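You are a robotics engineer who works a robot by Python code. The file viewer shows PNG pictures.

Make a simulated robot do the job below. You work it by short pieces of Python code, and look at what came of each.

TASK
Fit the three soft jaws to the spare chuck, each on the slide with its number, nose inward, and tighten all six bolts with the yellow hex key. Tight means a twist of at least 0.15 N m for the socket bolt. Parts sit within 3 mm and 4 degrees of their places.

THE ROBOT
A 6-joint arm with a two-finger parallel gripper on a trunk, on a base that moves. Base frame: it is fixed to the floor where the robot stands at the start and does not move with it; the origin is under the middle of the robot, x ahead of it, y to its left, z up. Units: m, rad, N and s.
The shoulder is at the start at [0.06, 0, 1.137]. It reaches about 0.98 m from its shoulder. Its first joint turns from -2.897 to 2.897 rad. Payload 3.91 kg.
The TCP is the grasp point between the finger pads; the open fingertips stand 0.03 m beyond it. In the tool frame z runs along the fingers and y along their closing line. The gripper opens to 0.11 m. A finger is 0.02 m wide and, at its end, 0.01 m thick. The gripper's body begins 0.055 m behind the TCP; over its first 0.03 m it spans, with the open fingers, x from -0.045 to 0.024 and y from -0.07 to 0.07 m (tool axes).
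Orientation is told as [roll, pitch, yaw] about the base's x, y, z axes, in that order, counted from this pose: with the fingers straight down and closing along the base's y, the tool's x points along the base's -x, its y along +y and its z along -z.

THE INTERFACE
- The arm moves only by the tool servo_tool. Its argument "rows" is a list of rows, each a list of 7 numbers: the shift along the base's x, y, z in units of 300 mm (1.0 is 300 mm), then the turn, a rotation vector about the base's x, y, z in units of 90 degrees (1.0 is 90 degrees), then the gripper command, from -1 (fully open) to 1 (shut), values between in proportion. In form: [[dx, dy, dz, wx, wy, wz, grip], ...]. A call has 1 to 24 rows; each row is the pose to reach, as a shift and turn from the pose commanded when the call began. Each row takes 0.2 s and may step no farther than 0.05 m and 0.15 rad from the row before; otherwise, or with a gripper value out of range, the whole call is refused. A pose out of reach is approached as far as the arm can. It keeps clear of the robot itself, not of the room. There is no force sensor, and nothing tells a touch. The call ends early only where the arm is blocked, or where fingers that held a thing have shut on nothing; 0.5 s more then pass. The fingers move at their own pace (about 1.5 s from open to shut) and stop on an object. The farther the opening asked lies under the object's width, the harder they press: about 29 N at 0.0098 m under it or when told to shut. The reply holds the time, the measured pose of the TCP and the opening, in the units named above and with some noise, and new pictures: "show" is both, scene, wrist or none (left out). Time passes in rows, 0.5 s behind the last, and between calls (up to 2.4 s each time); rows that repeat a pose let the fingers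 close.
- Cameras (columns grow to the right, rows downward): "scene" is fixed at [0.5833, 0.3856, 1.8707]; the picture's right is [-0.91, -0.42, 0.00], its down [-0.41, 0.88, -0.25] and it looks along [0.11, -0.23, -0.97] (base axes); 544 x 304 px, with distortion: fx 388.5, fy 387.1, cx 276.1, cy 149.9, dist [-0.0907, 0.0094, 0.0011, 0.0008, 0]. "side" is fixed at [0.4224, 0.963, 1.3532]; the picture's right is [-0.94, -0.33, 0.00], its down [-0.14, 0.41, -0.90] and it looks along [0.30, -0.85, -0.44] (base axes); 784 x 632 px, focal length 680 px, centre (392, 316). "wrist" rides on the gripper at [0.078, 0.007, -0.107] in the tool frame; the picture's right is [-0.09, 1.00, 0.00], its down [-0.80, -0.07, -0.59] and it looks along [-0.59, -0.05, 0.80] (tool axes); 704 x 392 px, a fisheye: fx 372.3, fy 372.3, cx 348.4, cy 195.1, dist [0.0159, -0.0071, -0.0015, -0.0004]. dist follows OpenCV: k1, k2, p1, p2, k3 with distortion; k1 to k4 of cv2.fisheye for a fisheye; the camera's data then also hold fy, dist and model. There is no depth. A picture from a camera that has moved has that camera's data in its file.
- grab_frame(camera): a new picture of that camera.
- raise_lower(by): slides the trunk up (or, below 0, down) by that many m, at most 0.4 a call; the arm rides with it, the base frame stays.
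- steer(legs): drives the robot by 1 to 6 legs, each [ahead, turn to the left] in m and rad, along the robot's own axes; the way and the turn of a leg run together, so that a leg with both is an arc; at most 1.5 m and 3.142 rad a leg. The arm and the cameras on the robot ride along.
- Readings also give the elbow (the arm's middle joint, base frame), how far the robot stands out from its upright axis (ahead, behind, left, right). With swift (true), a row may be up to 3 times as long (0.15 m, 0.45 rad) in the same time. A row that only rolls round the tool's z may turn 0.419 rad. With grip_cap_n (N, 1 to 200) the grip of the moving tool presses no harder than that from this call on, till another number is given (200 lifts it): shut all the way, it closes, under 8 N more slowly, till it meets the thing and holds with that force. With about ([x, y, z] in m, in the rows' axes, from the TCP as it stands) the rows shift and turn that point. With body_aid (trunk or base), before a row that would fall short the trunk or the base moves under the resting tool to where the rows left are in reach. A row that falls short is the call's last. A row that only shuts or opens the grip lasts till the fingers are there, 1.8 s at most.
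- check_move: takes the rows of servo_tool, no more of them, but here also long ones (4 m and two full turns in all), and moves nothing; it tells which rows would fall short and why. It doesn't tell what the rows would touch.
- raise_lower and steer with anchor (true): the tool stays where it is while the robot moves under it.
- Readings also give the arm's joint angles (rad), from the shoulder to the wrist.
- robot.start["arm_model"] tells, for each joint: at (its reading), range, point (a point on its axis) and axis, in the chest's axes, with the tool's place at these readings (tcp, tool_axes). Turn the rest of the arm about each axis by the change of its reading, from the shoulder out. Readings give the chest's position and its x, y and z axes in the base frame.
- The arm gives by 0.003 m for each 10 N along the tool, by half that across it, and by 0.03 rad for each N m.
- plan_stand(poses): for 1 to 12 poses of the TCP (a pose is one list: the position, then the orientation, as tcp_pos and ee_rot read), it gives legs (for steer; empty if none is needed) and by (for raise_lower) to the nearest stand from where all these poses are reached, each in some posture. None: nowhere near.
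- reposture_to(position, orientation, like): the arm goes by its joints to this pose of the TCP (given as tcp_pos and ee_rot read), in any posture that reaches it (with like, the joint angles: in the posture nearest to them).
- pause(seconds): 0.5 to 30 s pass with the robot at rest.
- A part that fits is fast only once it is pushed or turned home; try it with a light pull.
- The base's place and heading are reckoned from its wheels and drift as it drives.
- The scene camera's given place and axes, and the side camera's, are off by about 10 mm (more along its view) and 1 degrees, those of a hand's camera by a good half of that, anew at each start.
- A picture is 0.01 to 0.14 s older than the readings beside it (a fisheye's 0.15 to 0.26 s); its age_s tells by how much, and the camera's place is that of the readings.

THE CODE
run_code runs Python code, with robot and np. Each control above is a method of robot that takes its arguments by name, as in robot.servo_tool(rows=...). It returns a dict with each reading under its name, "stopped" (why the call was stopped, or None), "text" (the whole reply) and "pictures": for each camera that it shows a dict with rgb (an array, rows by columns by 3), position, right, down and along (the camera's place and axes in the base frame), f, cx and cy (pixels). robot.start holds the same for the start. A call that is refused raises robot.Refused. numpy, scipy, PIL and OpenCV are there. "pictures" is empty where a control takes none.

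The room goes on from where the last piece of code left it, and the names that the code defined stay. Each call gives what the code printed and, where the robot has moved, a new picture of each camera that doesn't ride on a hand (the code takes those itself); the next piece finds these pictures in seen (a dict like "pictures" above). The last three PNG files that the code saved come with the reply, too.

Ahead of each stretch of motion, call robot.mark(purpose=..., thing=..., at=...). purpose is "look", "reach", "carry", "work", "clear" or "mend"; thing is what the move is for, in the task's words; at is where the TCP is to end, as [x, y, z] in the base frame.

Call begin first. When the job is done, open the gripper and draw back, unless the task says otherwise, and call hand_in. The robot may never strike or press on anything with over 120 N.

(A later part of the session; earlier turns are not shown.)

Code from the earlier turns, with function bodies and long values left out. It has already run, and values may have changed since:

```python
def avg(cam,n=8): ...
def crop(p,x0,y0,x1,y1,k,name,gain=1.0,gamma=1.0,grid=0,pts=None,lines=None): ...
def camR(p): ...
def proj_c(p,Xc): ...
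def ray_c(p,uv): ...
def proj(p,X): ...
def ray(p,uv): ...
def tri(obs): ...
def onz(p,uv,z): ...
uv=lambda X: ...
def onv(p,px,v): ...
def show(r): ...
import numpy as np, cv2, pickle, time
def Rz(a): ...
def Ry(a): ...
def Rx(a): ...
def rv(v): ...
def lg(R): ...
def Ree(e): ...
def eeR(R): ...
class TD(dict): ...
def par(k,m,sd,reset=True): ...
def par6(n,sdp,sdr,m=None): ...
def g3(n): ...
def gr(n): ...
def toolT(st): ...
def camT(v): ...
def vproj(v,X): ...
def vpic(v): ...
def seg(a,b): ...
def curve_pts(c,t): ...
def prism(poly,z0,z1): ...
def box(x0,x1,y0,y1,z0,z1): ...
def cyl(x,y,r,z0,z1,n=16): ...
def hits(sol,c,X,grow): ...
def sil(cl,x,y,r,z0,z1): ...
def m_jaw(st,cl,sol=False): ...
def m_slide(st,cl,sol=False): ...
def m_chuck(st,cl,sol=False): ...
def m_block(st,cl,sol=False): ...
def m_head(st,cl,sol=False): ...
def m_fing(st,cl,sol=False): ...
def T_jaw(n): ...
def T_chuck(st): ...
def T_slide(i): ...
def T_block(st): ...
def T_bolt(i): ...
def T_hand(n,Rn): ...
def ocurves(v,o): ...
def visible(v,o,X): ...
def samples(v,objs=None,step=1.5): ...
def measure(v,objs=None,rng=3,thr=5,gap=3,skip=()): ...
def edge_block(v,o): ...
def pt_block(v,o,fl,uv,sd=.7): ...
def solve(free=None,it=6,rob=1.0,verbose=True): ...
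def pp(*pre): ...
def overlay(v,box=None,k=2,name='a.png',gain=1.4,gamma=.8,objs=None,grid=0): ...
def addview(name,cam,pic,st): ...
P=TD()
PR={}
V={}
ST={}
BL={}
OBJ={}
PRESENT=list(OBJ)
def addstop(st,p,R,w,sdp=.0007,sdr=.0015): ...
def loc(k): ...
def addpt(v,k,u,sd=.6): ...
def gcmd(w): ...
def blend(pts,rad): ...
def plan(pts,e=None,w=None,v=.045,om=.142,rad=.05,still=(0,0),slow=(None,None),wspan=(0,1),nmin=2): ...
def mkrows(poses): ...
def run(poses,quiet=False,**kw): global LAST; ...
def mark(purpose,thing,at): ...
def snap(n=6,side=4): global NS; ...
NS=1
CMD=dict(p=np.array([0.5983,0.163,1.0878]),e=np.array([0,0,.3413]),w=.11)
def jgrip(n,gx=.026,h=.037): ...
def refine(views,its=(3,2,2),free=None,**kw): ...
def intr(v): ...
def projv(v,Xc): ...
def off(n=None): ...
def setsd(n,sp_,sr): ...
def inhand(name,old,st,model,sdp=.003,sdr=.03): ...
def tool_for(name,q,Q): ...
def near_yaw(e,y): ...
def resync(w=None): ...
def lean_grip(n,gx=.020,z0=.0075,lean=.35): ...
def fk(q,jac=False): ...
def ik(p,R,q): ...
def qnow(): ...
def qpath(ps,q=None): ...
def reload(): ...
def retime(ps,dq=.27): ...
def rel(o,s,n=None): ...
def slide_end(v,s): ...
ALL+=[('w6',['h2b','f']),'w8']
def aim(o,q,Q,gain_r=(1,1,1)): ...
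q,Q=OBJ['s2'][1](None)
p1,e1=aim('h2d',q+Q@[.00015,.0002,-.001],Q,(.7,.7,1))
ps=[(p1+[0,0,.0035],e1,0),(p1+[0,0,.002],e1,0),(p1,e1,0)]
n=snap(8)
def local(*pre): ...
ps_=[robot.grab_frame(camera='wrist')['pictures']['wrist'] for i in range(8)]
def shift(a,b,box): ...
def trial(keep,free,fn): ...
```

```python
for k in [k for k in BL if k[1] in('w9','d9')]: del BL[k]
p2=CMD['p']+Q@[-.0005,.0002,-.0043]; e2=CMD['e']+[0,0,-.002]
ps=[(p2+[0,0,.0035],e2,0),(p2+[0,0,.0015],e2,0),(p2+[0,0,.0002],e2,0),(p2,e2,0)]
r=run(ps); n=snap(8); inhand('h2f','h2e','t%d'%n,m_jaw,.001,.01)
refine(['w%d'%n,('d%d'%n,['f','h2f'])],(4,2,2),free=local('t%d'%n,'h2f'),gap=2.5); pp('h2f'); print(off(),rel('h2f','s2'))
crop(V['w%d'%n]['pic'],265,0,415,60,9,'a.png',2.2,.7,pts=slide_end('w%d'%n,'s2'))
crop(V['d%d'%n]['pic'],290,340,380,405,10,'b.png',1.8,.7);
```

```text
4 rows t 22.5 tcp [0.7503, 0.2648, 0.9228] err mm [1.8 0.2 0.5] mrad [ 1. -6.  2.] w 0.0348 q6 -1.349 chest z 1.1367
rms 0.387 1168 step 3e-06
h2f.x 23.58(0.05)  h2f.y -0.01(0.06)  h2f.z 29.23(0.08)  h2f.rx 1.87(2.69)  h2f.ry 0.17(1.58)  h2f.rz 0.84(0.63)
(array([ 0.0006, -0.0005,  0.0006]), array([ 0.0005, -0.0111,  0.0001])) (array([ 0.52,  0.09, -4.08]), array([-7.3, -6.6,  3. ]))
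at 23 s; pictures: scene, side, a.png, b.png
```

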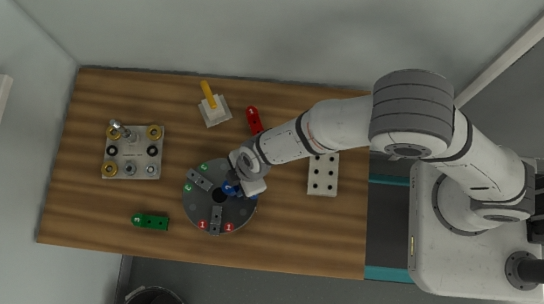

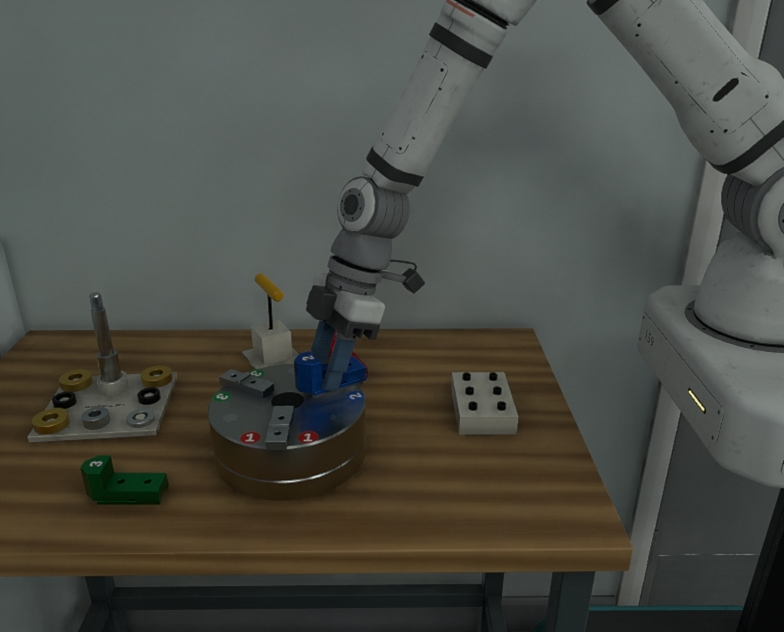

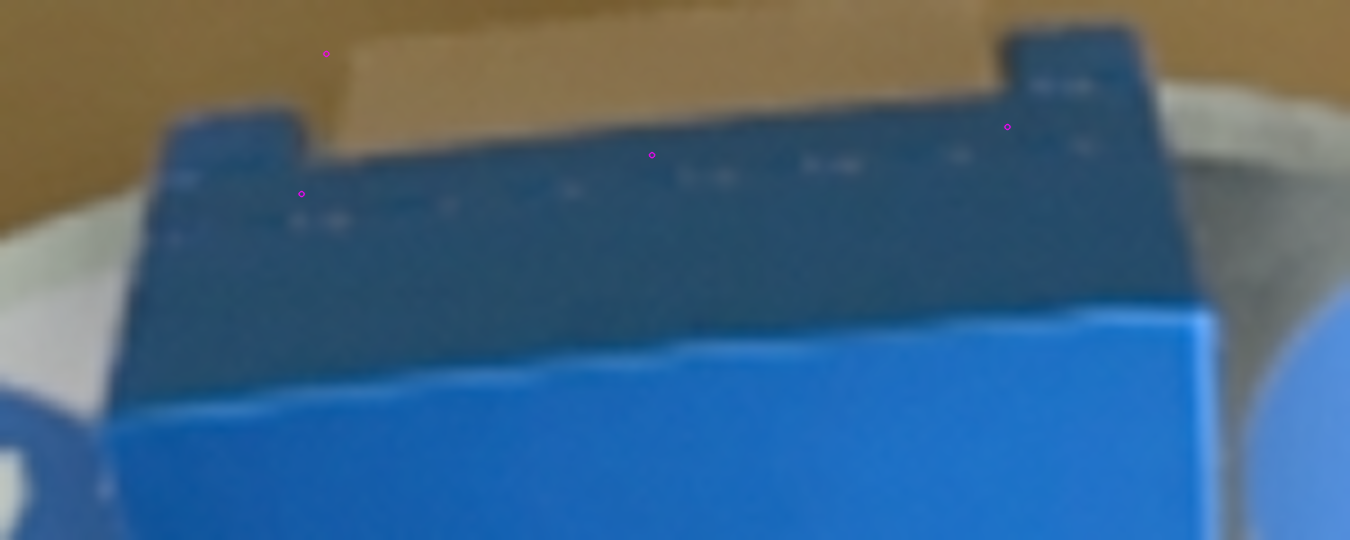

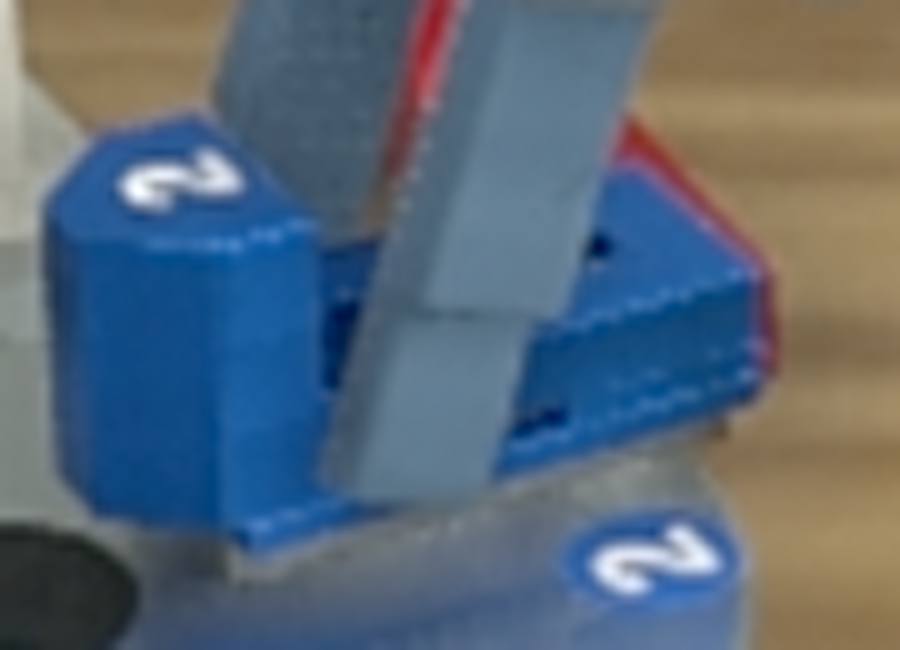

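```python
def T_on(n,s):
    def f(st):
        q,Q=OBJ[s][1](st); return q+Q@g3(n),Q@rv(gr(n))
    return f
def seated(name,old,s):
    par6(name,np.array([.0005,.0005,.001]),np.array([.005,.005,.008]),[0,0,-.0043,0,0,0]); OBJ[name]=(m_jaw,T_on(name,s)); PRESENT.remove(old); PRESENT.append(name)
ax0=Ree(CMD['e'])[:,2]
g,e,ax=lean_grip('j1',gx=.021)
CMD['w']=.05
ps=retime(plan([CMD['p']-ax0*.07,g-ax*.15,g-ax*.055],e,.05,still=(.045,.035),v=.035,slow=((.01,.015),(.003,.004)),rad=.03))
ps=[(CMD['p'],CMD['e'],.05)]+ps
print(qpath(ps).round(2))
mark('clear','soft jaw 2',ps[3][0]); 
k=3
r=run(ps[:k+1]); seated('J2','h2f','s2'); n1=snap(6)
mark('reach','soft jaw 1',g)
r=run(ps[k+1:]); n=snap(8)
refine(['w%d'%n,('d%d'%n,['f','J2'])],(4,2,2),gap=2.5); pp('J2','j1'); print(off())
overlay('w%d'%n,(0,0,704,260),2.2,'a.png');overlay('d%d'%n,(270,300,400,420),7,'b.png');
```

```text
[[ 0.07  0.68  1.98  0.78  0.28 -1.33]
 [ 0.07  0.64  2.    0.73  0.29 -1.29]
 [ 0.08  0.57  2.02  0.65  0.33 -1.2 ]
 [ 0.09  0.53  2.05  0.56  0.3  -1.  ]
 [ 0.1   0.5   2.07  0.46  0.28 -0.79]
 [ 0.12  0.5   2.08  0.35  0.25 -0.57]
 [ 0.13  0.5   2.08  0.2   0.22 -0.32]
 [ 0.15  0.5   2.08  0.04  0.21 -0.06]
 [ 0.16  0.5   2.08 -0.13  0.21  0.2 ]
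 [ 0.18  0.51  2.07 -0.29  0.23  0.47]
 [ 0.19  0.52  2.06 -0.44  0.25  0.72]
 [ 0.2   0.54  2.04 -0.55  0.28  0.95]
 [ 0.21  0.58  2.02 -0.65  0.3   1.17]
 [ 0.21  0.62  1.99 -0.73  0.34  1.37]
 [ 0.2   0.67  1.96 -0.78  0.37  1.54]
 [ 0.21  0.73  1.92 -0.81  0.39  1.66]
 [ 0.22  0.77  1.91 -0.86  0.37  1.7 ]
 [ 0.22  0.78  1.9  -0.87  0.36  1.71]]
4 rows t 24.2 tcp [0.7368, 0.2441, 0.9776] err mm [-0.4  0.5 -0.4] mrad [-0.  0. -4.] w 0.05 q6 -0.995 chest z 1.1366
14 rows t 27.5 tcp [0.7903, 0.0912, 0.8862] err mm [-0.2  0.1 -1.4] mrad [-2.  3.  5.] w 0.05 q6 1.703 chest z 1.1367
rms 0.379 11440 step 5e-06
J2.x 0.05(0.27)  J2.y 0.06(0.44)  J2.z -4.56(0.32)  J2.rx -2.87(4.26)  J2.ry 1.10(3.50)  J2.rz -1.97(5.64)
j1.x 796.37(0.40)  j1.y 85.45(0.40)  j1.a -785.64(1.86)
(array([-0.0014,  0.0009, -0.0019]), array([-0.0013,  0.0053,  0.0046]))
at 28 s; pictures: scene, side, a.png, b.png
```

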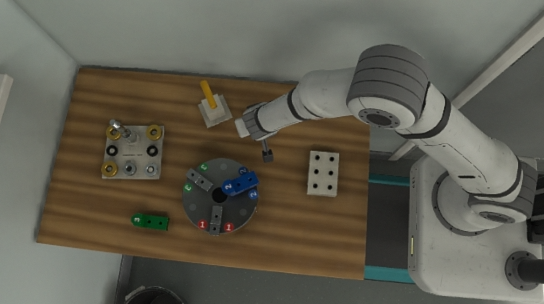

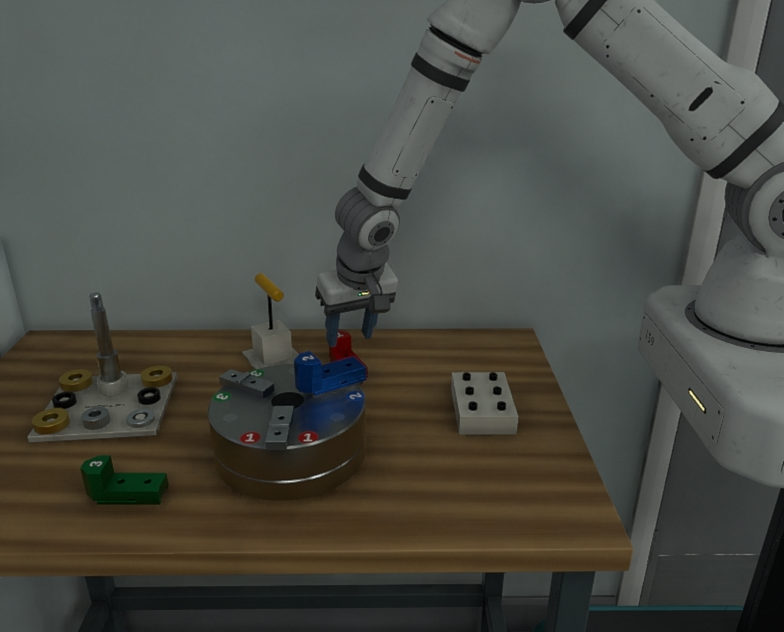

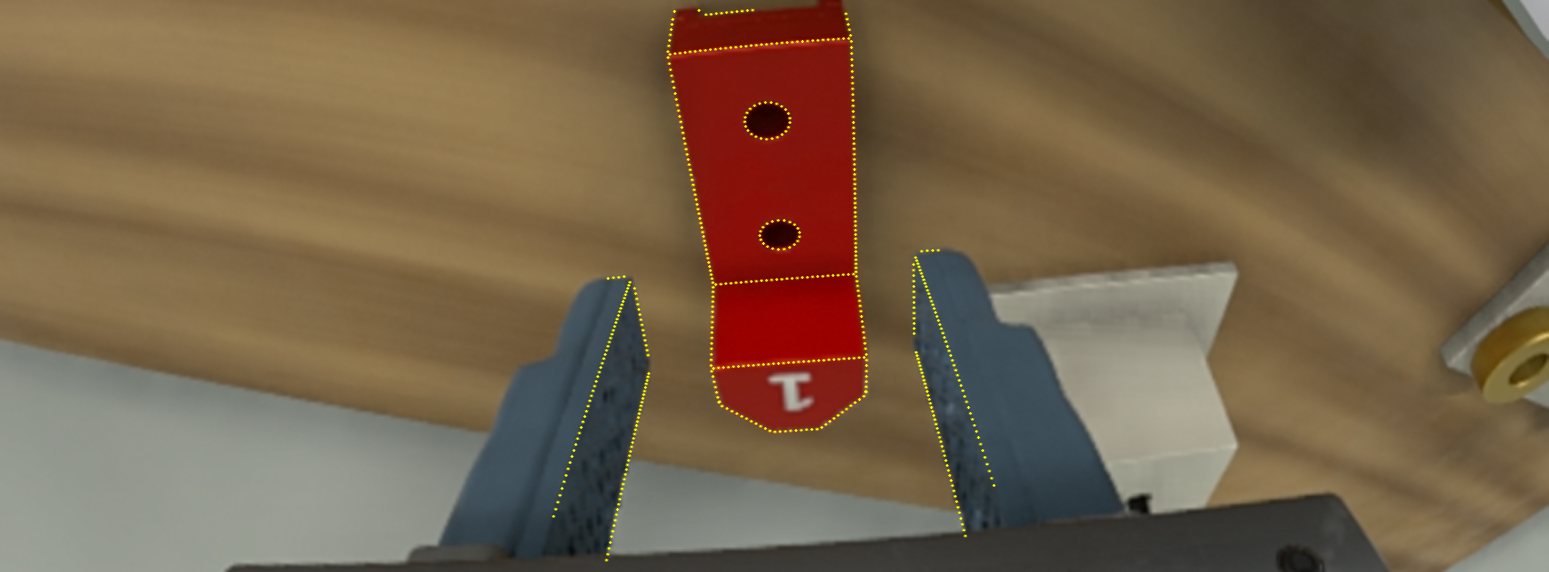

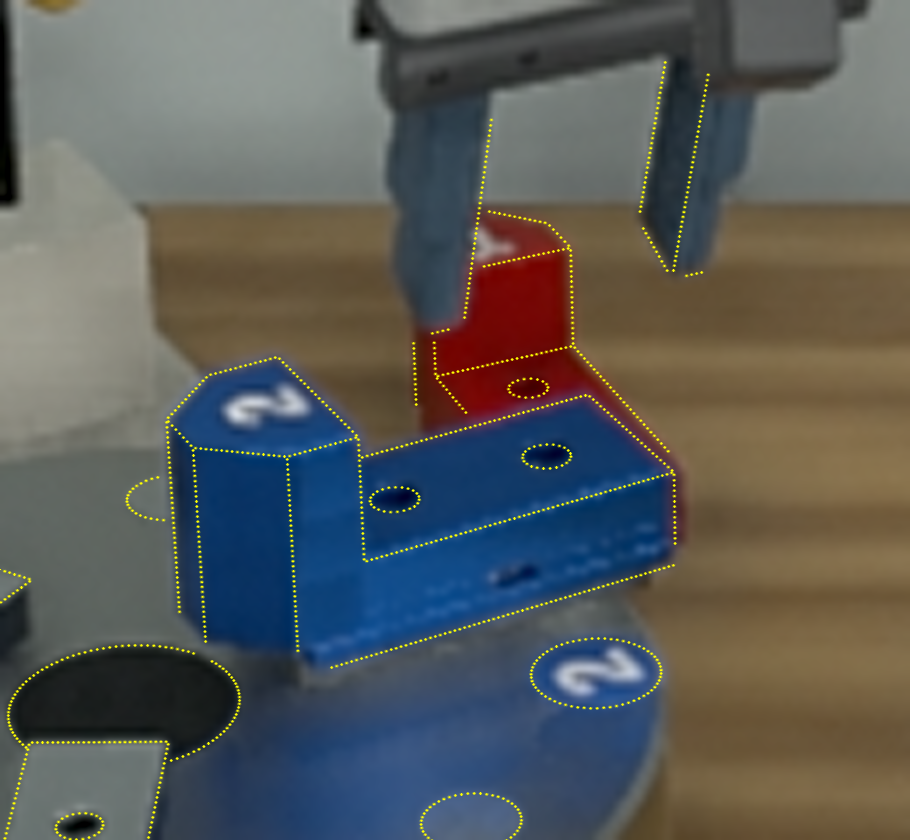

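```python
g,e,ax=lean_grip('j1',gx=.021); g=g-off()[0]*.6; e[2]-=.003
ps=plan([g],e,v=.02,slow=(None,(.005,.006)))
ps+=[(ps[-1][0],ps[-1][1],0.0)]
r=run(ps); n=snap(6); inhand('h1a','j1','t%d'%n,m_jaw,.003,.005)
refine([('w%d'%n,['h1a'])],(5,3,2),free=local('h1a'),gap=2.5); pp('h1a')
overlay('w%d'%n,(200,0,540,260),2.2,'a.png')
q,Q=OBJ['s1'][1](None); tp,tR=tool_for('h1a',q+[0,0,.005],Q); e=eeR(tR); print(tp,e)
def ease(ps):
    a,b=ps[-2],ps[-1]; return ps[:-1]+[(b[0]+.04*(a[0]-b[0]),b[1]+.04*(a[1]-b[1]),b[2]),b]
ps=ease(retime(plan([np.r_[CMD['p'][:2],.992],np.r_[tp[:2],.992],tp],e,still=(.06,.05),slow=((.005,.01),(.005,.006)),v=.03,rad=.045,om=.12)))
print(qpath(ps).round(2)); print(np.array([p[0] for p in ps]))
```

```text
5 rows t 29.8 tcp [0.8044, 0.0779, 0.8358] err mm [-0.4  0.6 -1.5] mrad [-2.  6. -0.] w 0.0347 q6 1.808 chest z 1.1366
rms 0.417 432 step 4e-06
h1a.x 21.39(0.07)  h1a.y 0.09(0.07)  h1a.z 31.24(0.13)  h1a.rx 0.83(3.11)  h1a.ry -2.60(1.96)  h1a.rz 2.05(0.84)
[0.7664 0.3671 0.9332] [-0.0046 -0.3447 -1.2223]
[[ 0.25  0.88  1.84 -0.95  0.33  1.77]
 [ 0.25  0.82  1.85 -0.85  0.36  1.67]
 [ 0.25  0.76  1.86 -0.76  0.4   1.58]
 [ 0.25  0.7   1.86 -0.67  0.46  1.52]
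 [ 0.24  0.65  1.85 -0.61  0.52  1.49]
 [ 0.2   0.62  1.84 -0.57  0.58  1.5 ]
 [ 0.15  0.61  1.82 -0.56  0.63  1.57]
 [ 0.09  0.62  1.81 -0.55  0.67  1.65]
 [ 0.04  0.63  1.78 -0.53  0.71  1.72]
 [-0.02  0.65  1.75 -0.51  0.75  1.78]
 [-0.07  0.67  1.72 -0.49  0.8   1.84]
 [-0.12  0.69  1.67 -0.47  0.84  1.9 ]
 [-0.17  0.71  1.62 -0.45  0.89  1.96]
 [-0.21  0.74  1.57 -0.43  0.94  2.01]
 [-0.25  0.78  1.51 -0.41  0.98  2.06]
 [-0.27  0.83  1.49 -0.41  0.95  2.1 ]
 [-0.27  0.86  1.49 -0.42  0.92  2.11]
 [-0.27  0.87  1.49 -0.42  0.92  2.12]
 [-0.27  0.87  1.49 -0.42  0.92  2.12]]
[[0.8048 0.0773 0.8496]
 [0.8048 0.0773 0.8768]
 [0.8048 0.0773 0.9061]
 [0.8048 0.0773 0.9354]
 [0.8045 0.0795 0.9645]
 [0.8022 0.0969 0.9868]
 [0.7984 0.1252 0.992 ]
 [0.7946 0.1543 0.992 ]
 [0.7907 0.1833 0.992 ]
 [0.7869 0.2123 0.992 ]
 [0.783  0.2414 0.992 ]
 [0.7792 0.2704 0.992 ]
 [0.7753 0.2995 0.992 ]
 [0.7715 0.3285 0.9918]
 [0.7678 0.3562 0.9844]
 [0.7664 0.3671 0.9588]
 [0.7664 0.3671 0.9393]
 [0.7664 0.3671 0.9334]
 [0.7664 0.3671 0.9332]]
at 30 s; pictures: scene, side, a.png
```

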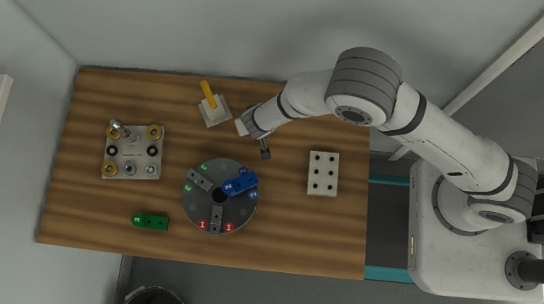

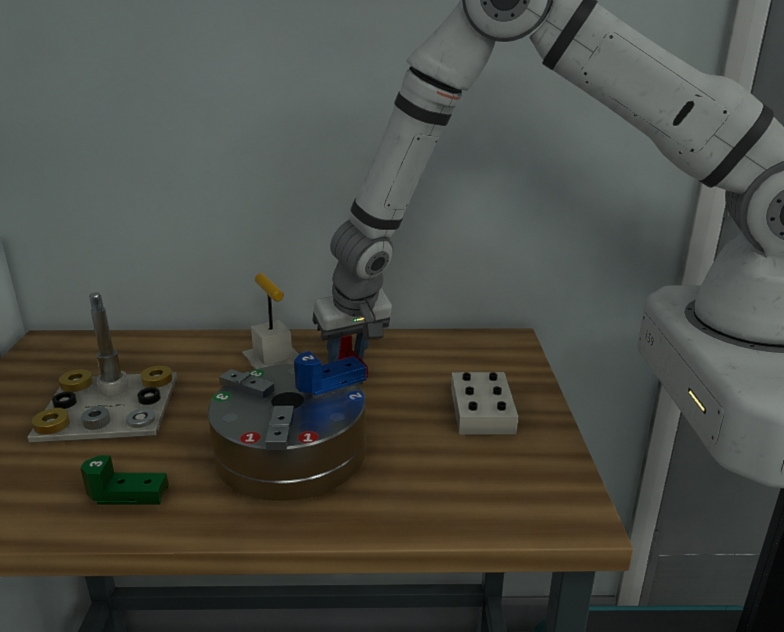

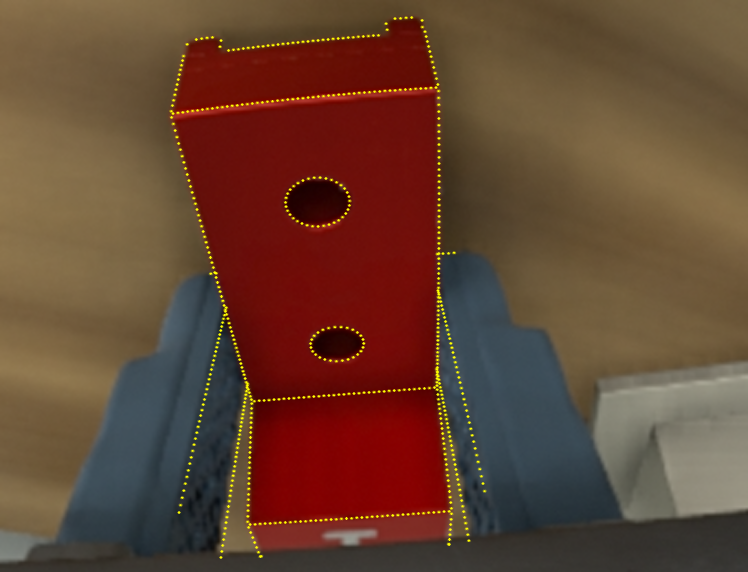

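```python
mark('carry','soft jaw 1',tp-[0,0,.0095])
r=run(ps); n=snap(8); inhand('h1b','h1a','t%d'%n,m_jaw,.001,.005)
refine(['w%d'%n,('d%d'%n,['f','h1b'])],(5,3,2,2),gap=2.5); pp('h1b','J2'); print(off(),rel('h1b','s1'))
overlay('w%d'%n,(100,0,620,260),2.5,'a.png');overlay('d%d'%n,(220,360,340,460),8,'b.png');
crop(V['w%d'%n]['pic'],265,0,415,60,9,'c.png',2.2,.7,pts=slide_end('w%d'%n,'s1'));
```

```text
19 rows t 34.0 tcp [0.7658, 0.3684, 0.9334] err mm [-0.6  1.3  0.2] mrad [-2. -2.  2.] w 0.0347 q6 2.119 chest z 1.1367
rms 0.38 13320 step 2e-06
h1b.x 21.29(0.10)  h1b.y 0.22(0.06)  h1b.z 31.31(0.34)  h1b.rx -6.10(2.82)  h1b.ry -0.21(1.83)  h1b.rz -1.33(0.84)
J2.x 0.02(0.27)  J2.y 0.07(0.44)  J2.z -4.57(0.31)  J2.rx -2.96(4.26)  J2.ry 1.17(3.50)  J2.rz -1.69(5.63)
(array([-0.0004, -0.0007,  0.0005]), array([-0.0006, -0.0037,  0.0042])) (array([ 0.73, -0.59,  5.86]), array([ 8.6, -2. ,  7.4]))
at 34 s; pictures: scene, side, a.png, b.png, c.png
```

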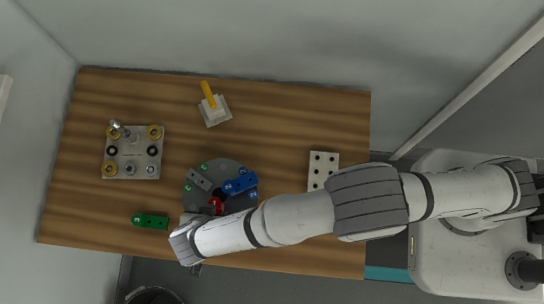

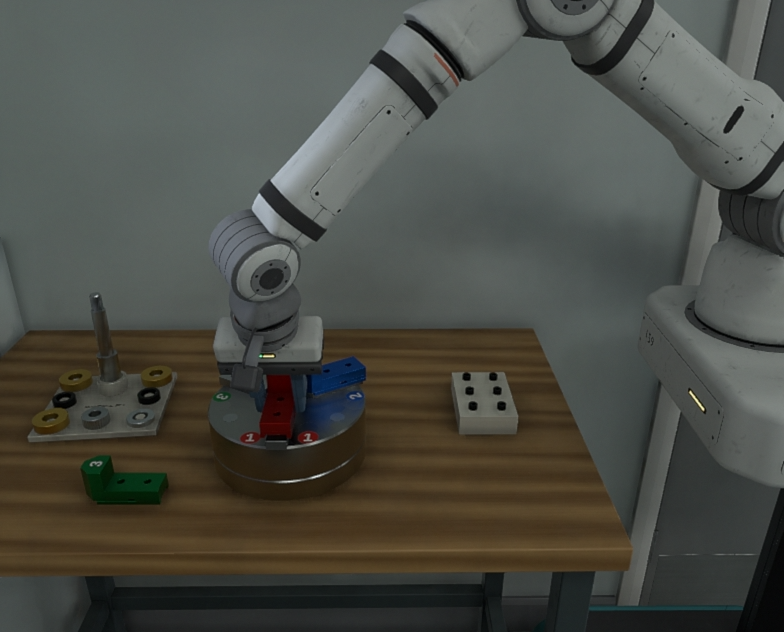

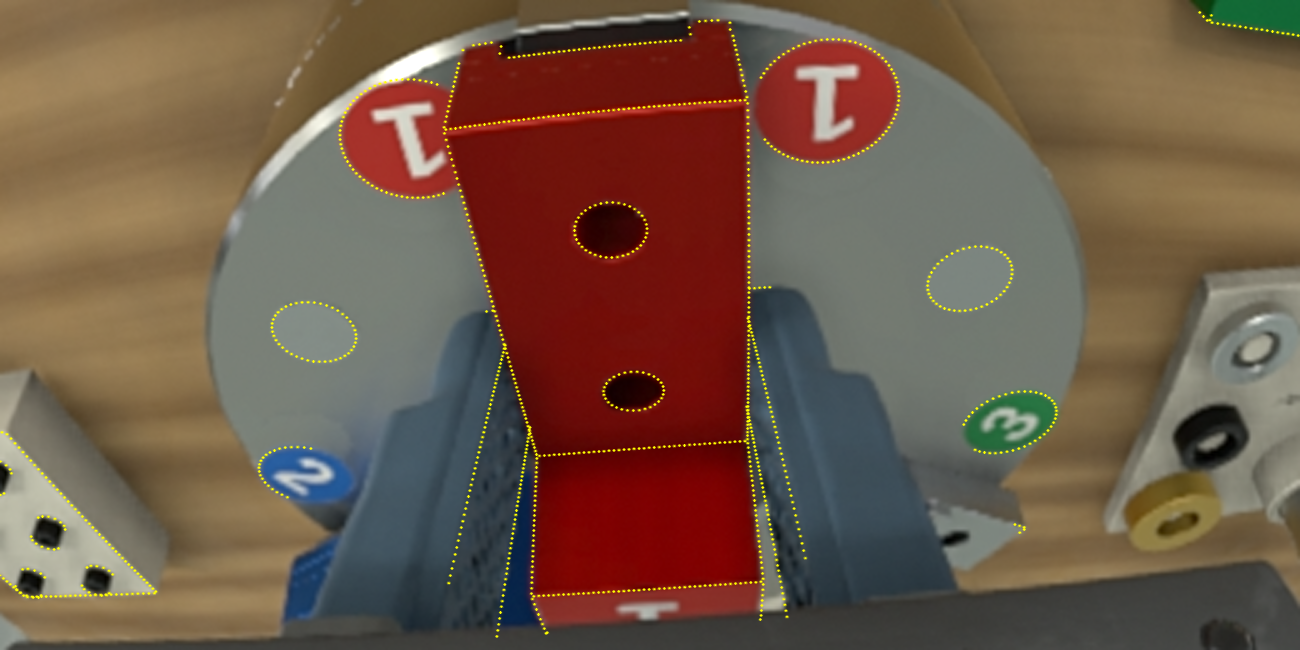

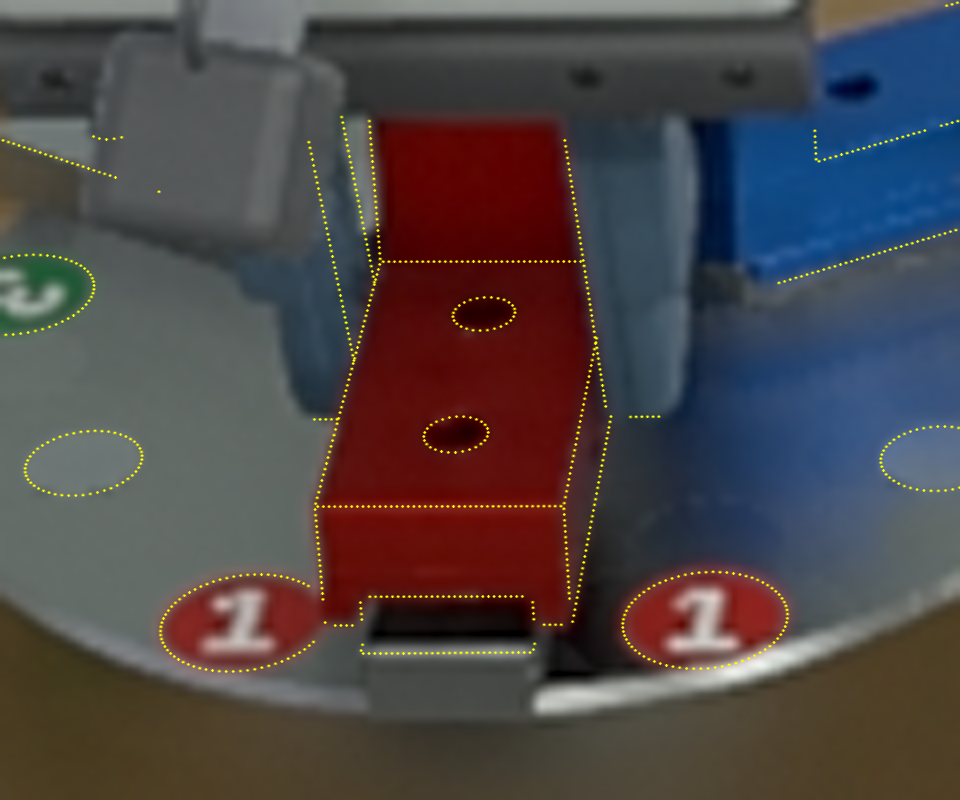

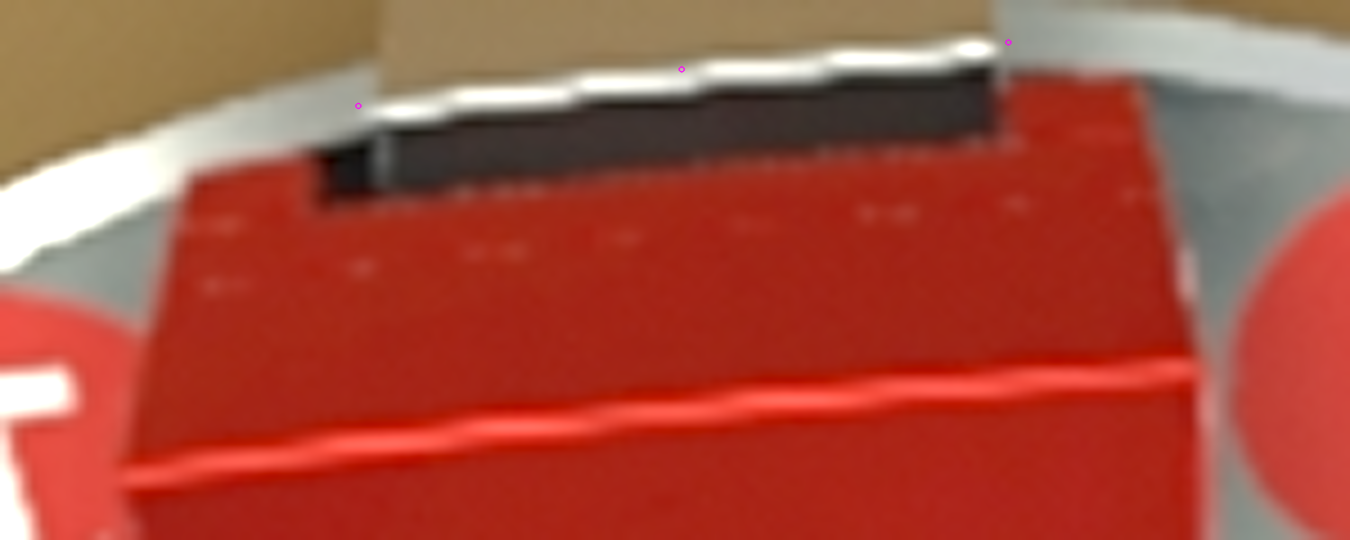

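```python
q,Q=OBJ['s1'][1](None)
p1,e1=aim('h1b',q+Q@[.0001,.0001,-.0044],Q,(.6,.6,.7))
ps=[(p1+[0,0,z],e1,0) for z in(.008,.0055,.003,.001,.0001,0)]
r=run(ps); n=snap(8); inhand('h1c','h1b','t%d'%n,m_jaw,.001,.01)
refine(['w%d'%n,('d%d'%n,['f','h1c'])],(4,2,2),free=local('t%d'%n,'h1c'),gap=2.5); pp('h1c'); print(off(),rel('h1c','s1'))
crop(V['w%d'%n]['pic'],265,0,415,60,9,'a.png',2.2,.7,pts=slide_end('w%d'%n,'s1'))
crop(V['d%d'%n]['pic'],240,390,320,460,8,'b.png',1.8,.7);
```

```text
6 rows t 35.3 tcp [0.7671, 0.368, 0.9235] err mm [0.1 0.1 0.6] mrad [-2.  0. -3.] w 0.0347 q6 2.124 chest z 1.1367
rms 0.376 1428 step 2e-06
h1c.x 21.32(0.08)  h1c.y 0.11(0.07)  h1c.z 31.20(0.11)  h1c.rx 6.58(3.25)  h1c.ry 0.51(1.91)  h1c.rz 1.58(0.75)
(array([-0.    , -0.0009,  0.0005]), array([-0.004 ,  0.0006,  0.0012])) (array([ 0.34,  0.17, -4.36]), array([-7.4, -2.1, -4.6]))
at 35 s; pictures: scene, side, a.png, b.png
```

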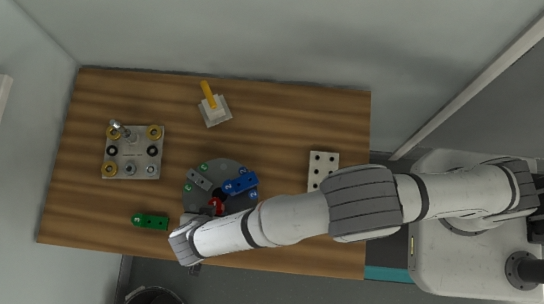

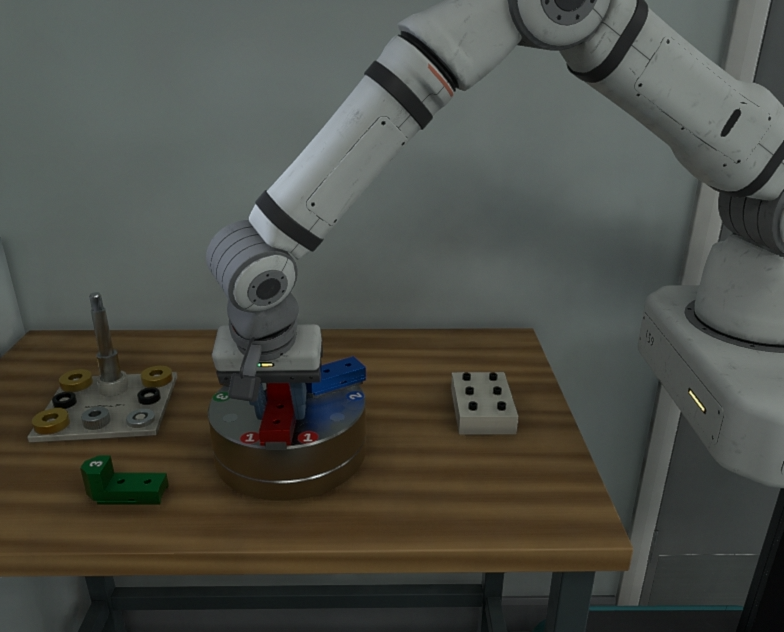

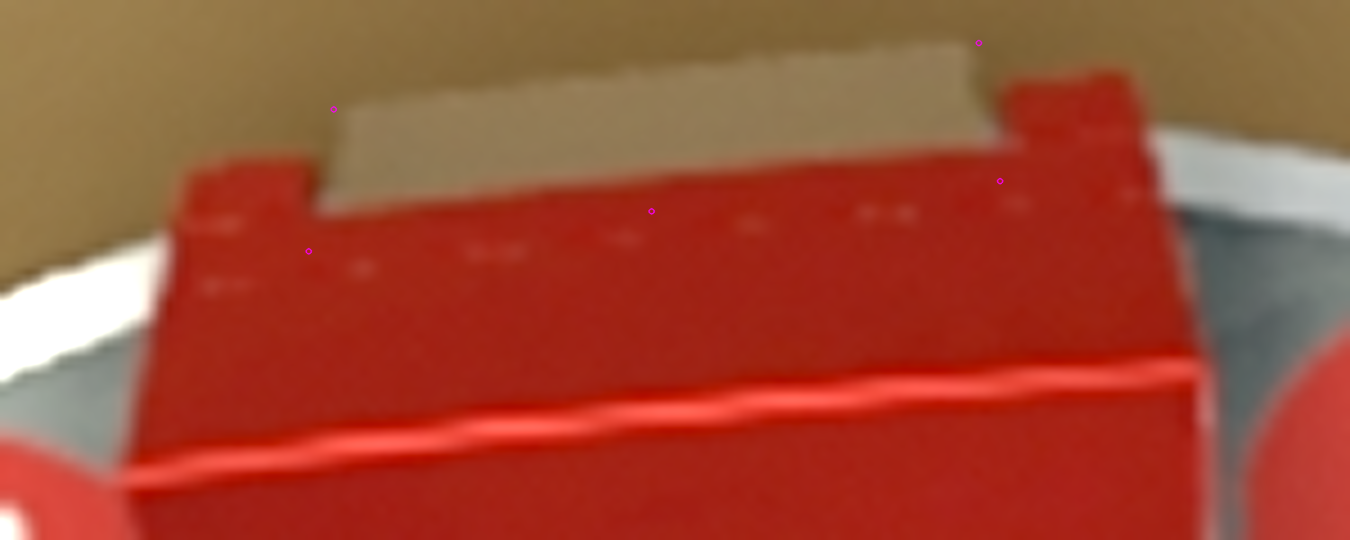

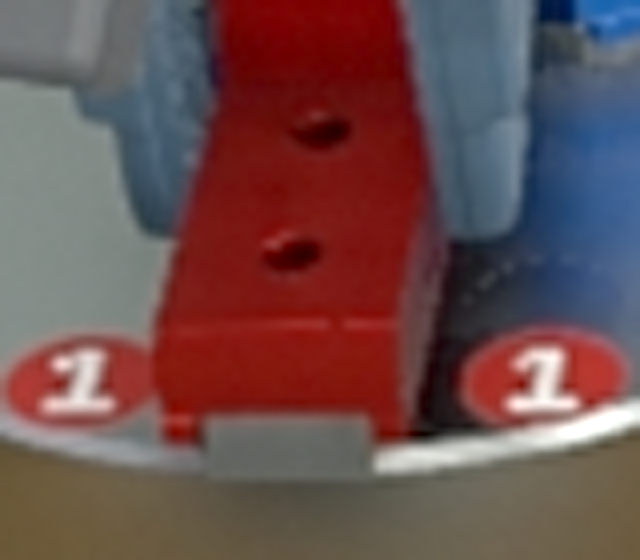

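```python
ax0=Ree(CMD['e'])[:,2]
g,e,ax=lean_grip('j3',gx=.021)
CMD['w']=.05
ps=ease(retime(plan([CMD['p']-ax0*.07,g-ax*.16,g-ax*.055],e,.05,still=(.045,.045),v=.035,slow=((.01,.015),(.003,.006)),rad=.035)))
ps=[(CMD['p'],CMD['e'],.05)]+ps
print(qpath(ps+[(g,e,0)]).round(2)[[0,5,10,-2,-1]],len(ps)); print(robot.check_move(rows=mkrows(ps+[(g,e,0)]))['text'])
mark('clear','soft jaw 1',ps[3][0]); 
r=run(ps[:4]); seated('J1','h1c','s1'); n1=snap(6)
mark('reach','soft jaw 3',g)
r=run(ps[4:]); n=snap(8)
refine(['w%d'%n,('d%d'%n,['f'])],(6,3,2,2),gap=2.5); pp('J1','j3'); print(off())
overlay('w%d'%n,(0,0,704,260),2.2,'a.png');
```

```text
[[-0.27  0.9   1.48 -0.42  0.91  2.12]
 [-0.29  0.83  1.41 -0.44  0.92  1.73]
 [-0.23  0.93  1.22 -0.34  0.75  0.94]
 [-0.17  1.15  1.05 -0.1   0.6   0.24]
 [-0.16  1.3   0.88 -0.1   0.62  0.24]] 18
every row is in reach
4 rows t 37.6 tcp [0.7677, 0.3884, 0.9796] err mm [-0.  -1.1  0.6] mrad [-2. -1. -2.] w 0.0501 q6 1.991 chest z 1.1367
14 rows t 40.7 tcp [0.9179, 0.445, 0.8876] err mm [ 0.4 -0.8 -0. ] mrad [-5.  2. -1.] w 0.0501 q6 0.248 chest z 1.1367
rms 0.381 15544 step 5e-06
J1.x 0.00(0.50)  J1.y 0.00(0.50)  J1.z -4.30(1.00)  J1.rx 0.00(5.00)  J1.ry 0.00(5.00)  J1.rz 0.00(8.00)
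j3.x 924.99(0.45)  j3.y 448.69(0.44)  j3.a 332.49(1.70)
(array([-0.0024, -0.0023,  0.0003]), array([-0.0061,  0.0033, -0.0008]))
at 41 s; pictures: scene, side, a.png
```

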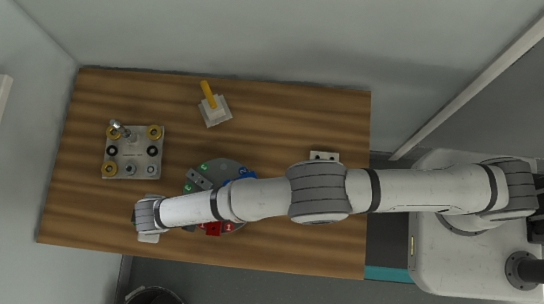

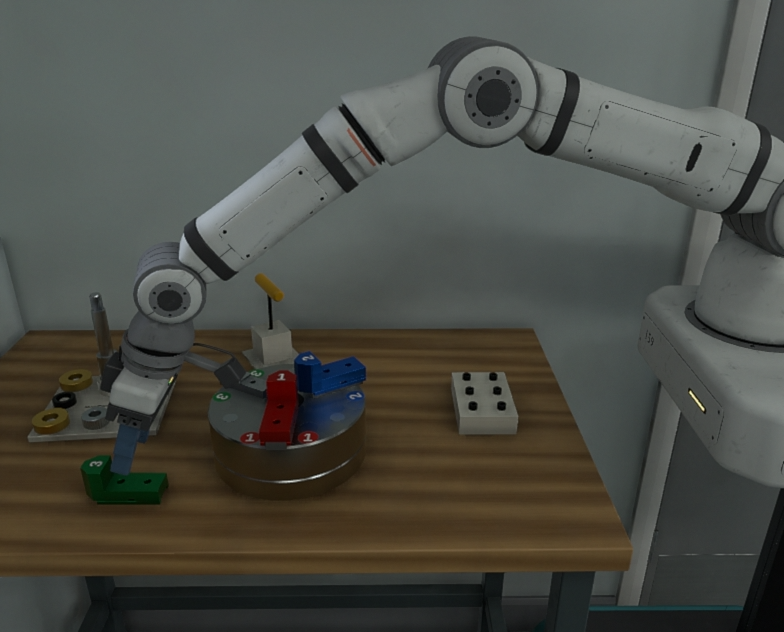

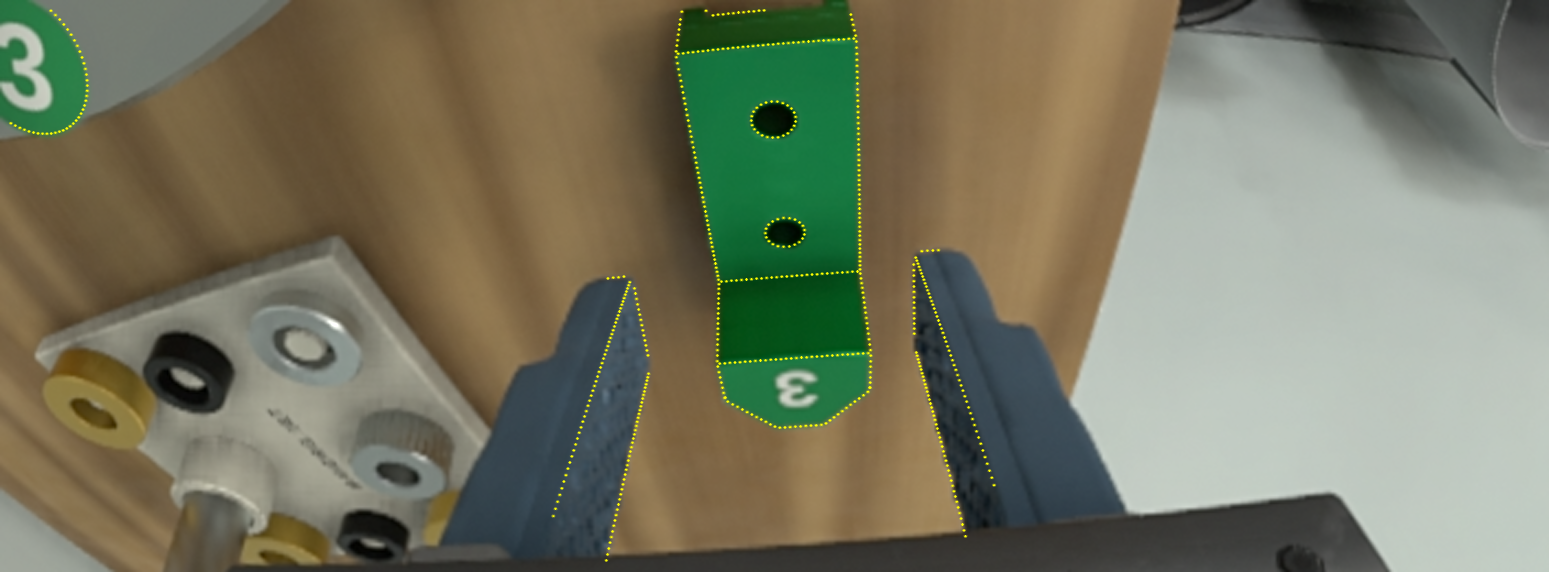

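```python
g,e,ax=lean_grip('j3',gx=.021); g=g-off()[0]
ps=plan([g],e,v=.02,slow=(None,(.005,.006)))
ps+=[(ps[-1][0],ps[-1][1],0.0)]
r=run(ps); n=snap(6); inhand('h3a','j3','t%d'%n,m_jaw,.003,.005)
refine([('w%d'%n,['h3a'])],(7,5,3,2),free=local('h3a'),gap=2.5); pp('h3a')
overlay('w%d'%n,(200,0,540,260),2.2,'a.png')
q,Q=OBJ['s3'][1](None); tp,tR=tool_for('h3a',q+[0,0,.0055],Q); e=near_yaw(eeR(tR),3); print(tp,e)
ps=ease(retime(plan([CMD['p']-ax*.06,CMD['p']+[-.04,-.03,.145],np.r_[tp[:2]+[.004,0],.98],tp],e,still=(.04,.015),slow=((.005,.01),(.005,.006)),v=.03,rad=.04,om=.142)))
print(len(ps)); print(np.c_[qpath(ps).round(2),[p[0] for p in ps],[p[1][2] for p in ps]])
def cloud(o,st):
    m,T=OBJ[o]; p,R=T(st); C=m(st,np.array([1.,.1,1])); return np.vstack([curve_pts(c,np.linspace(0,1,9)) for c in C.values()])@R.T+p
def handpts(w):
    L=[[x,s*(w/2+y),z] for x in(-.01,.01) for s in(1,-1) for y,z in((0,.03),(.01,.03),(.015,.006),(.015,-.02),(.015,-.05))]
    L+=[[x,y,-.055] for x in(-.045,-.02,0,.024) for y in np.linspace(-.07,.07,9)]+[[x,y,z] for x in(.06,.095) for y in(-.015,.03) for z in(-.09,-.125)]
    return np.array(L)
def clearance(ps,held=None,skip=()):
    st='t%d'%NS; p,R=toolT(st); H=(cloud(held,st)-p)@R if held else np.zeros((0,3)); out=[]
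    for a,e,w in ps:
        X=np.vstack([H,handpts(max(w,LAST['grip_width']) if held else w)])@Ree(e).T+a; best=(9,'')
        for o in PRESENT:
            if o in('f',held) or o in skip: continue
            q,Q=OBJ[o][1](st)
            for N,D in OBJ[o][0](st,np.ones(3),True): best=min(best,((((X-q)@Q)@N.T-D).max(1).min(),o))
        out.append('%d%s'%(best[0]*1e3,best[1]))
    return out
print(clearance(ps,'h3a'))
```

```text
5 rows t 43.2 tcp [0.9387, 0.4572, 0.8344] err mm [ 1.2  2.7 -1.3] mrad [-7.  2. -5.] w 0.0348 q6 0.251 chest z 1.1366
rms 0.653 99 step 0.000153
h3a.x 24.73(0.16)  h3a.y -1.80(0.14)  h3a.z 25.84(0.22)  h3a.rx -2.68(4.51)  h3a.ry 0.60(4.07)  h3a.rz 4.56(3.17)
[0.8437 0.2971 0.9292] [-0.0107 -0.3475  2.9707]
24
[[-0.17    1.28    0.9    -0.1     0.63    0.25    0.9336  0.4531  0.8469  0.3325]
 [-0.17    1.2     0.98   -0.1     0.62    0.25    0.9251  0.45    0.8719  0.3325]
 [-0.16    1.16    1.03   -0.02    0.6     0.05    0.9209  0.4478  0.8856  0.4625]
 [-0.14    1.13    1.06    0.07    0.61   -0.16    0.9172  0.4453  0.8985  0.5988]
 [-0.13    1.1     1.08    0.15    0.63   -0.37    0.9138  0.4424  0.9115  0.7352]
 [-0.11    1.08    1.09    0.22    0.67   -0.57    0.9106  0.4392  0.9244  0.8716]
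 [-0.1     1.06    1.09    0.28    0.72   -0.75    0.9076  0.4358  0.9373  1.008 ]
 [-0.08    1.04    1.08    0.32    0.77   -0.92    0.9044  0.4321  0.9501  1.1444]
 [-0.07    1.03    1.07    0.36    0.84   -1.08    0.9006  0.4262  0.9618  1.2807]
 [-0.05    1.02    1.07    0.38    0.9    -1.24    0.896   0.4175  0.9713  1.4171]
 [-0.03    1.01    1.07    0.39    0.95   -1.39    0.8909  0.4064  0.9774  1.5535]
 [-0.02    1.      1.08    0.4     1.01   -1.54    0.8857  0.3941  0.9801  1.6899]
 [ 0.      1.      1.07    0.4     1.06   -1.68    0.8806  0.3813  0.9804  1.8263]
 [ 0.02    1.01    1.07    0.39    1.11   -1.82    0.8757  0.3686  0.9804  1.9626]
 [ 0.03    1.01    1.07    0.37    1.16   -1.95    0.8707  0.3558  0.9803  2.099 ]
 [ 0.04    1.01    1.06    0.35    1.21   -2.08    0.8657  0.3431  0.9802  2.2354]
 [ 0.05    1.01    1.06    0.32    1.25   -2.21    0.8607  0.3303  0.9801  2.3718]
 [ 0.06    1.01    1.07    0.29    1.29   -2.34    0.8556  0.3177  0.9784  2.5082]
 [ 0.06    1.01    1.07    0.26    1.31   -2.46    0.8507  0.3061  0.9734  2.6445]
 [ 0.06    1.03    1.07    0.22    1.32   -2.59    0.8469  0.2984  0.963   2.7809]
 [ 0.05    1.06    1.05    0.18    1.34   -2.7     0.8453  0.2971  0.9495  2.9173]
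 [ 0.05    1.08    1.05    0.17    1.33   -2.74    0.8442  0.2971  0.9352  2.9707]
 [ 0.05    1.09    1.05    0.17    1.32   -2.74    0.8437  0.2971  0.9295  2.9707]
 [ 0.05    1.09    1.05    0.17    1.32   -2.74    0.8437  0.2971  0.9292  2.9707]]
['19c', '31J1', '32J1', '38J1', '30J1', '32c', '26c', '38c', '49c', '59c', '51s3', '53s3', '53s3', '52J1', '45J1', '35J1', '31J1', '22J1', '21J1', '20J1', '19J1', '8s3', '5s3', '5s3']
at 43 s; pictures: scene, side, a.png
```

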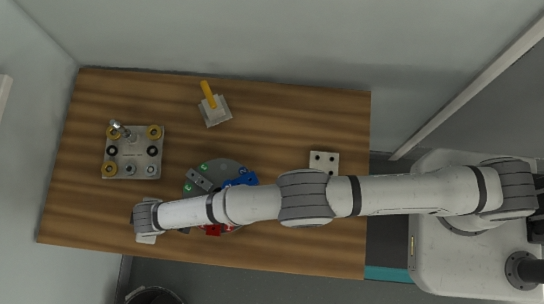

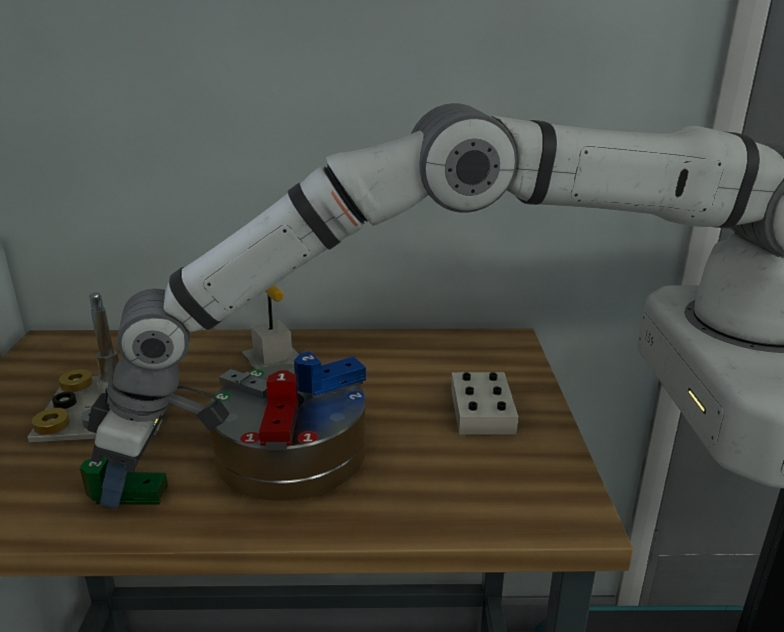

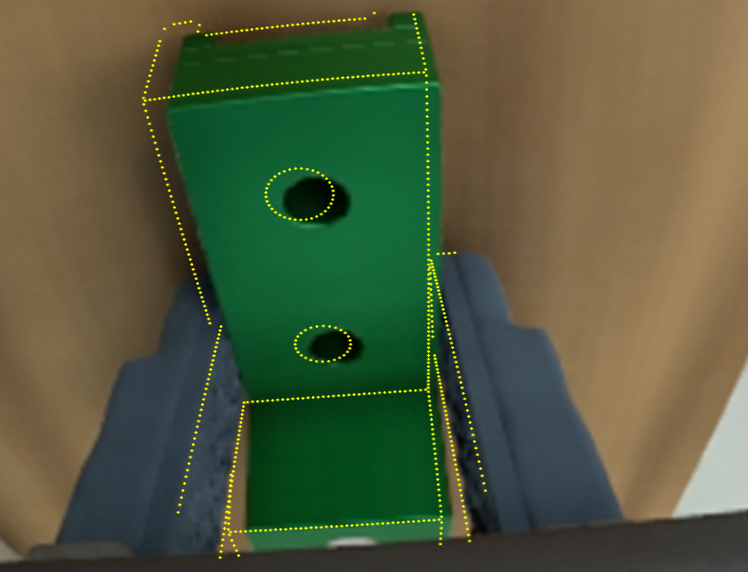

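```python
par6('h3a',.003,.005,[.022,0,.030,0,0,0]); OBJ['h3a']=(m_jaw,T_hand('h3a',Ree([0,-.35,0]).T))
refine([('w%d'%n,['h3a'])],(7,5,3,2),free=local('h3a'),gap=2.5); pp('h3a')
overlay('w%d'%n,(200,0,540,260),2.2,'a.png'); crop(V['d%d'%n]['pic'],70,380,240,520,6,'b.png',1.6,.8)
q,Q=OBJ['s3'][1](None); tp,tR=tool_for('h3a',q+[0,0,.0055],Q); e=near_yaw(eeR(tR),3); print(tp,e)
ps=ease(retime(plan([CMD['p']-ax*.06,CMD['p']+[-.04,-.03,.145],np.r_[tp[:2]+[.004,0],.982],tp],e,still=(.04,.015),slow=((.005,.01),(.005,.006)),v=.03,rad=.04,om=.142)))
print(len(ps),clearance(ps,'h3a'))
```

```text
rms 0.447 467 step 5e-06
h3a.x 22.67(0.07)  h3a.y -0.01(0.06)  h3a.z 28.16(0.11)  h3a.rx -0.69(2.82)  h3a.ry -6.56(1.75)  h3a.rz 1.66(0.71)
[0.8466 0.2987 0.9307] [-0.0013 -0.3434  2.9686]
24 ['19c', '31J1', '32J1', '38J1', '30J1', '35c', '28c', '36c', '47c', '57c', '54s3', '52s3', '52s3', '52s3', '46J1', '37J1', '31J1', '21J1', '20J1', '20J1', '19J1', '8s3', '5s3', '5s3']
at 43 s; pictures: a.png, b.png
```

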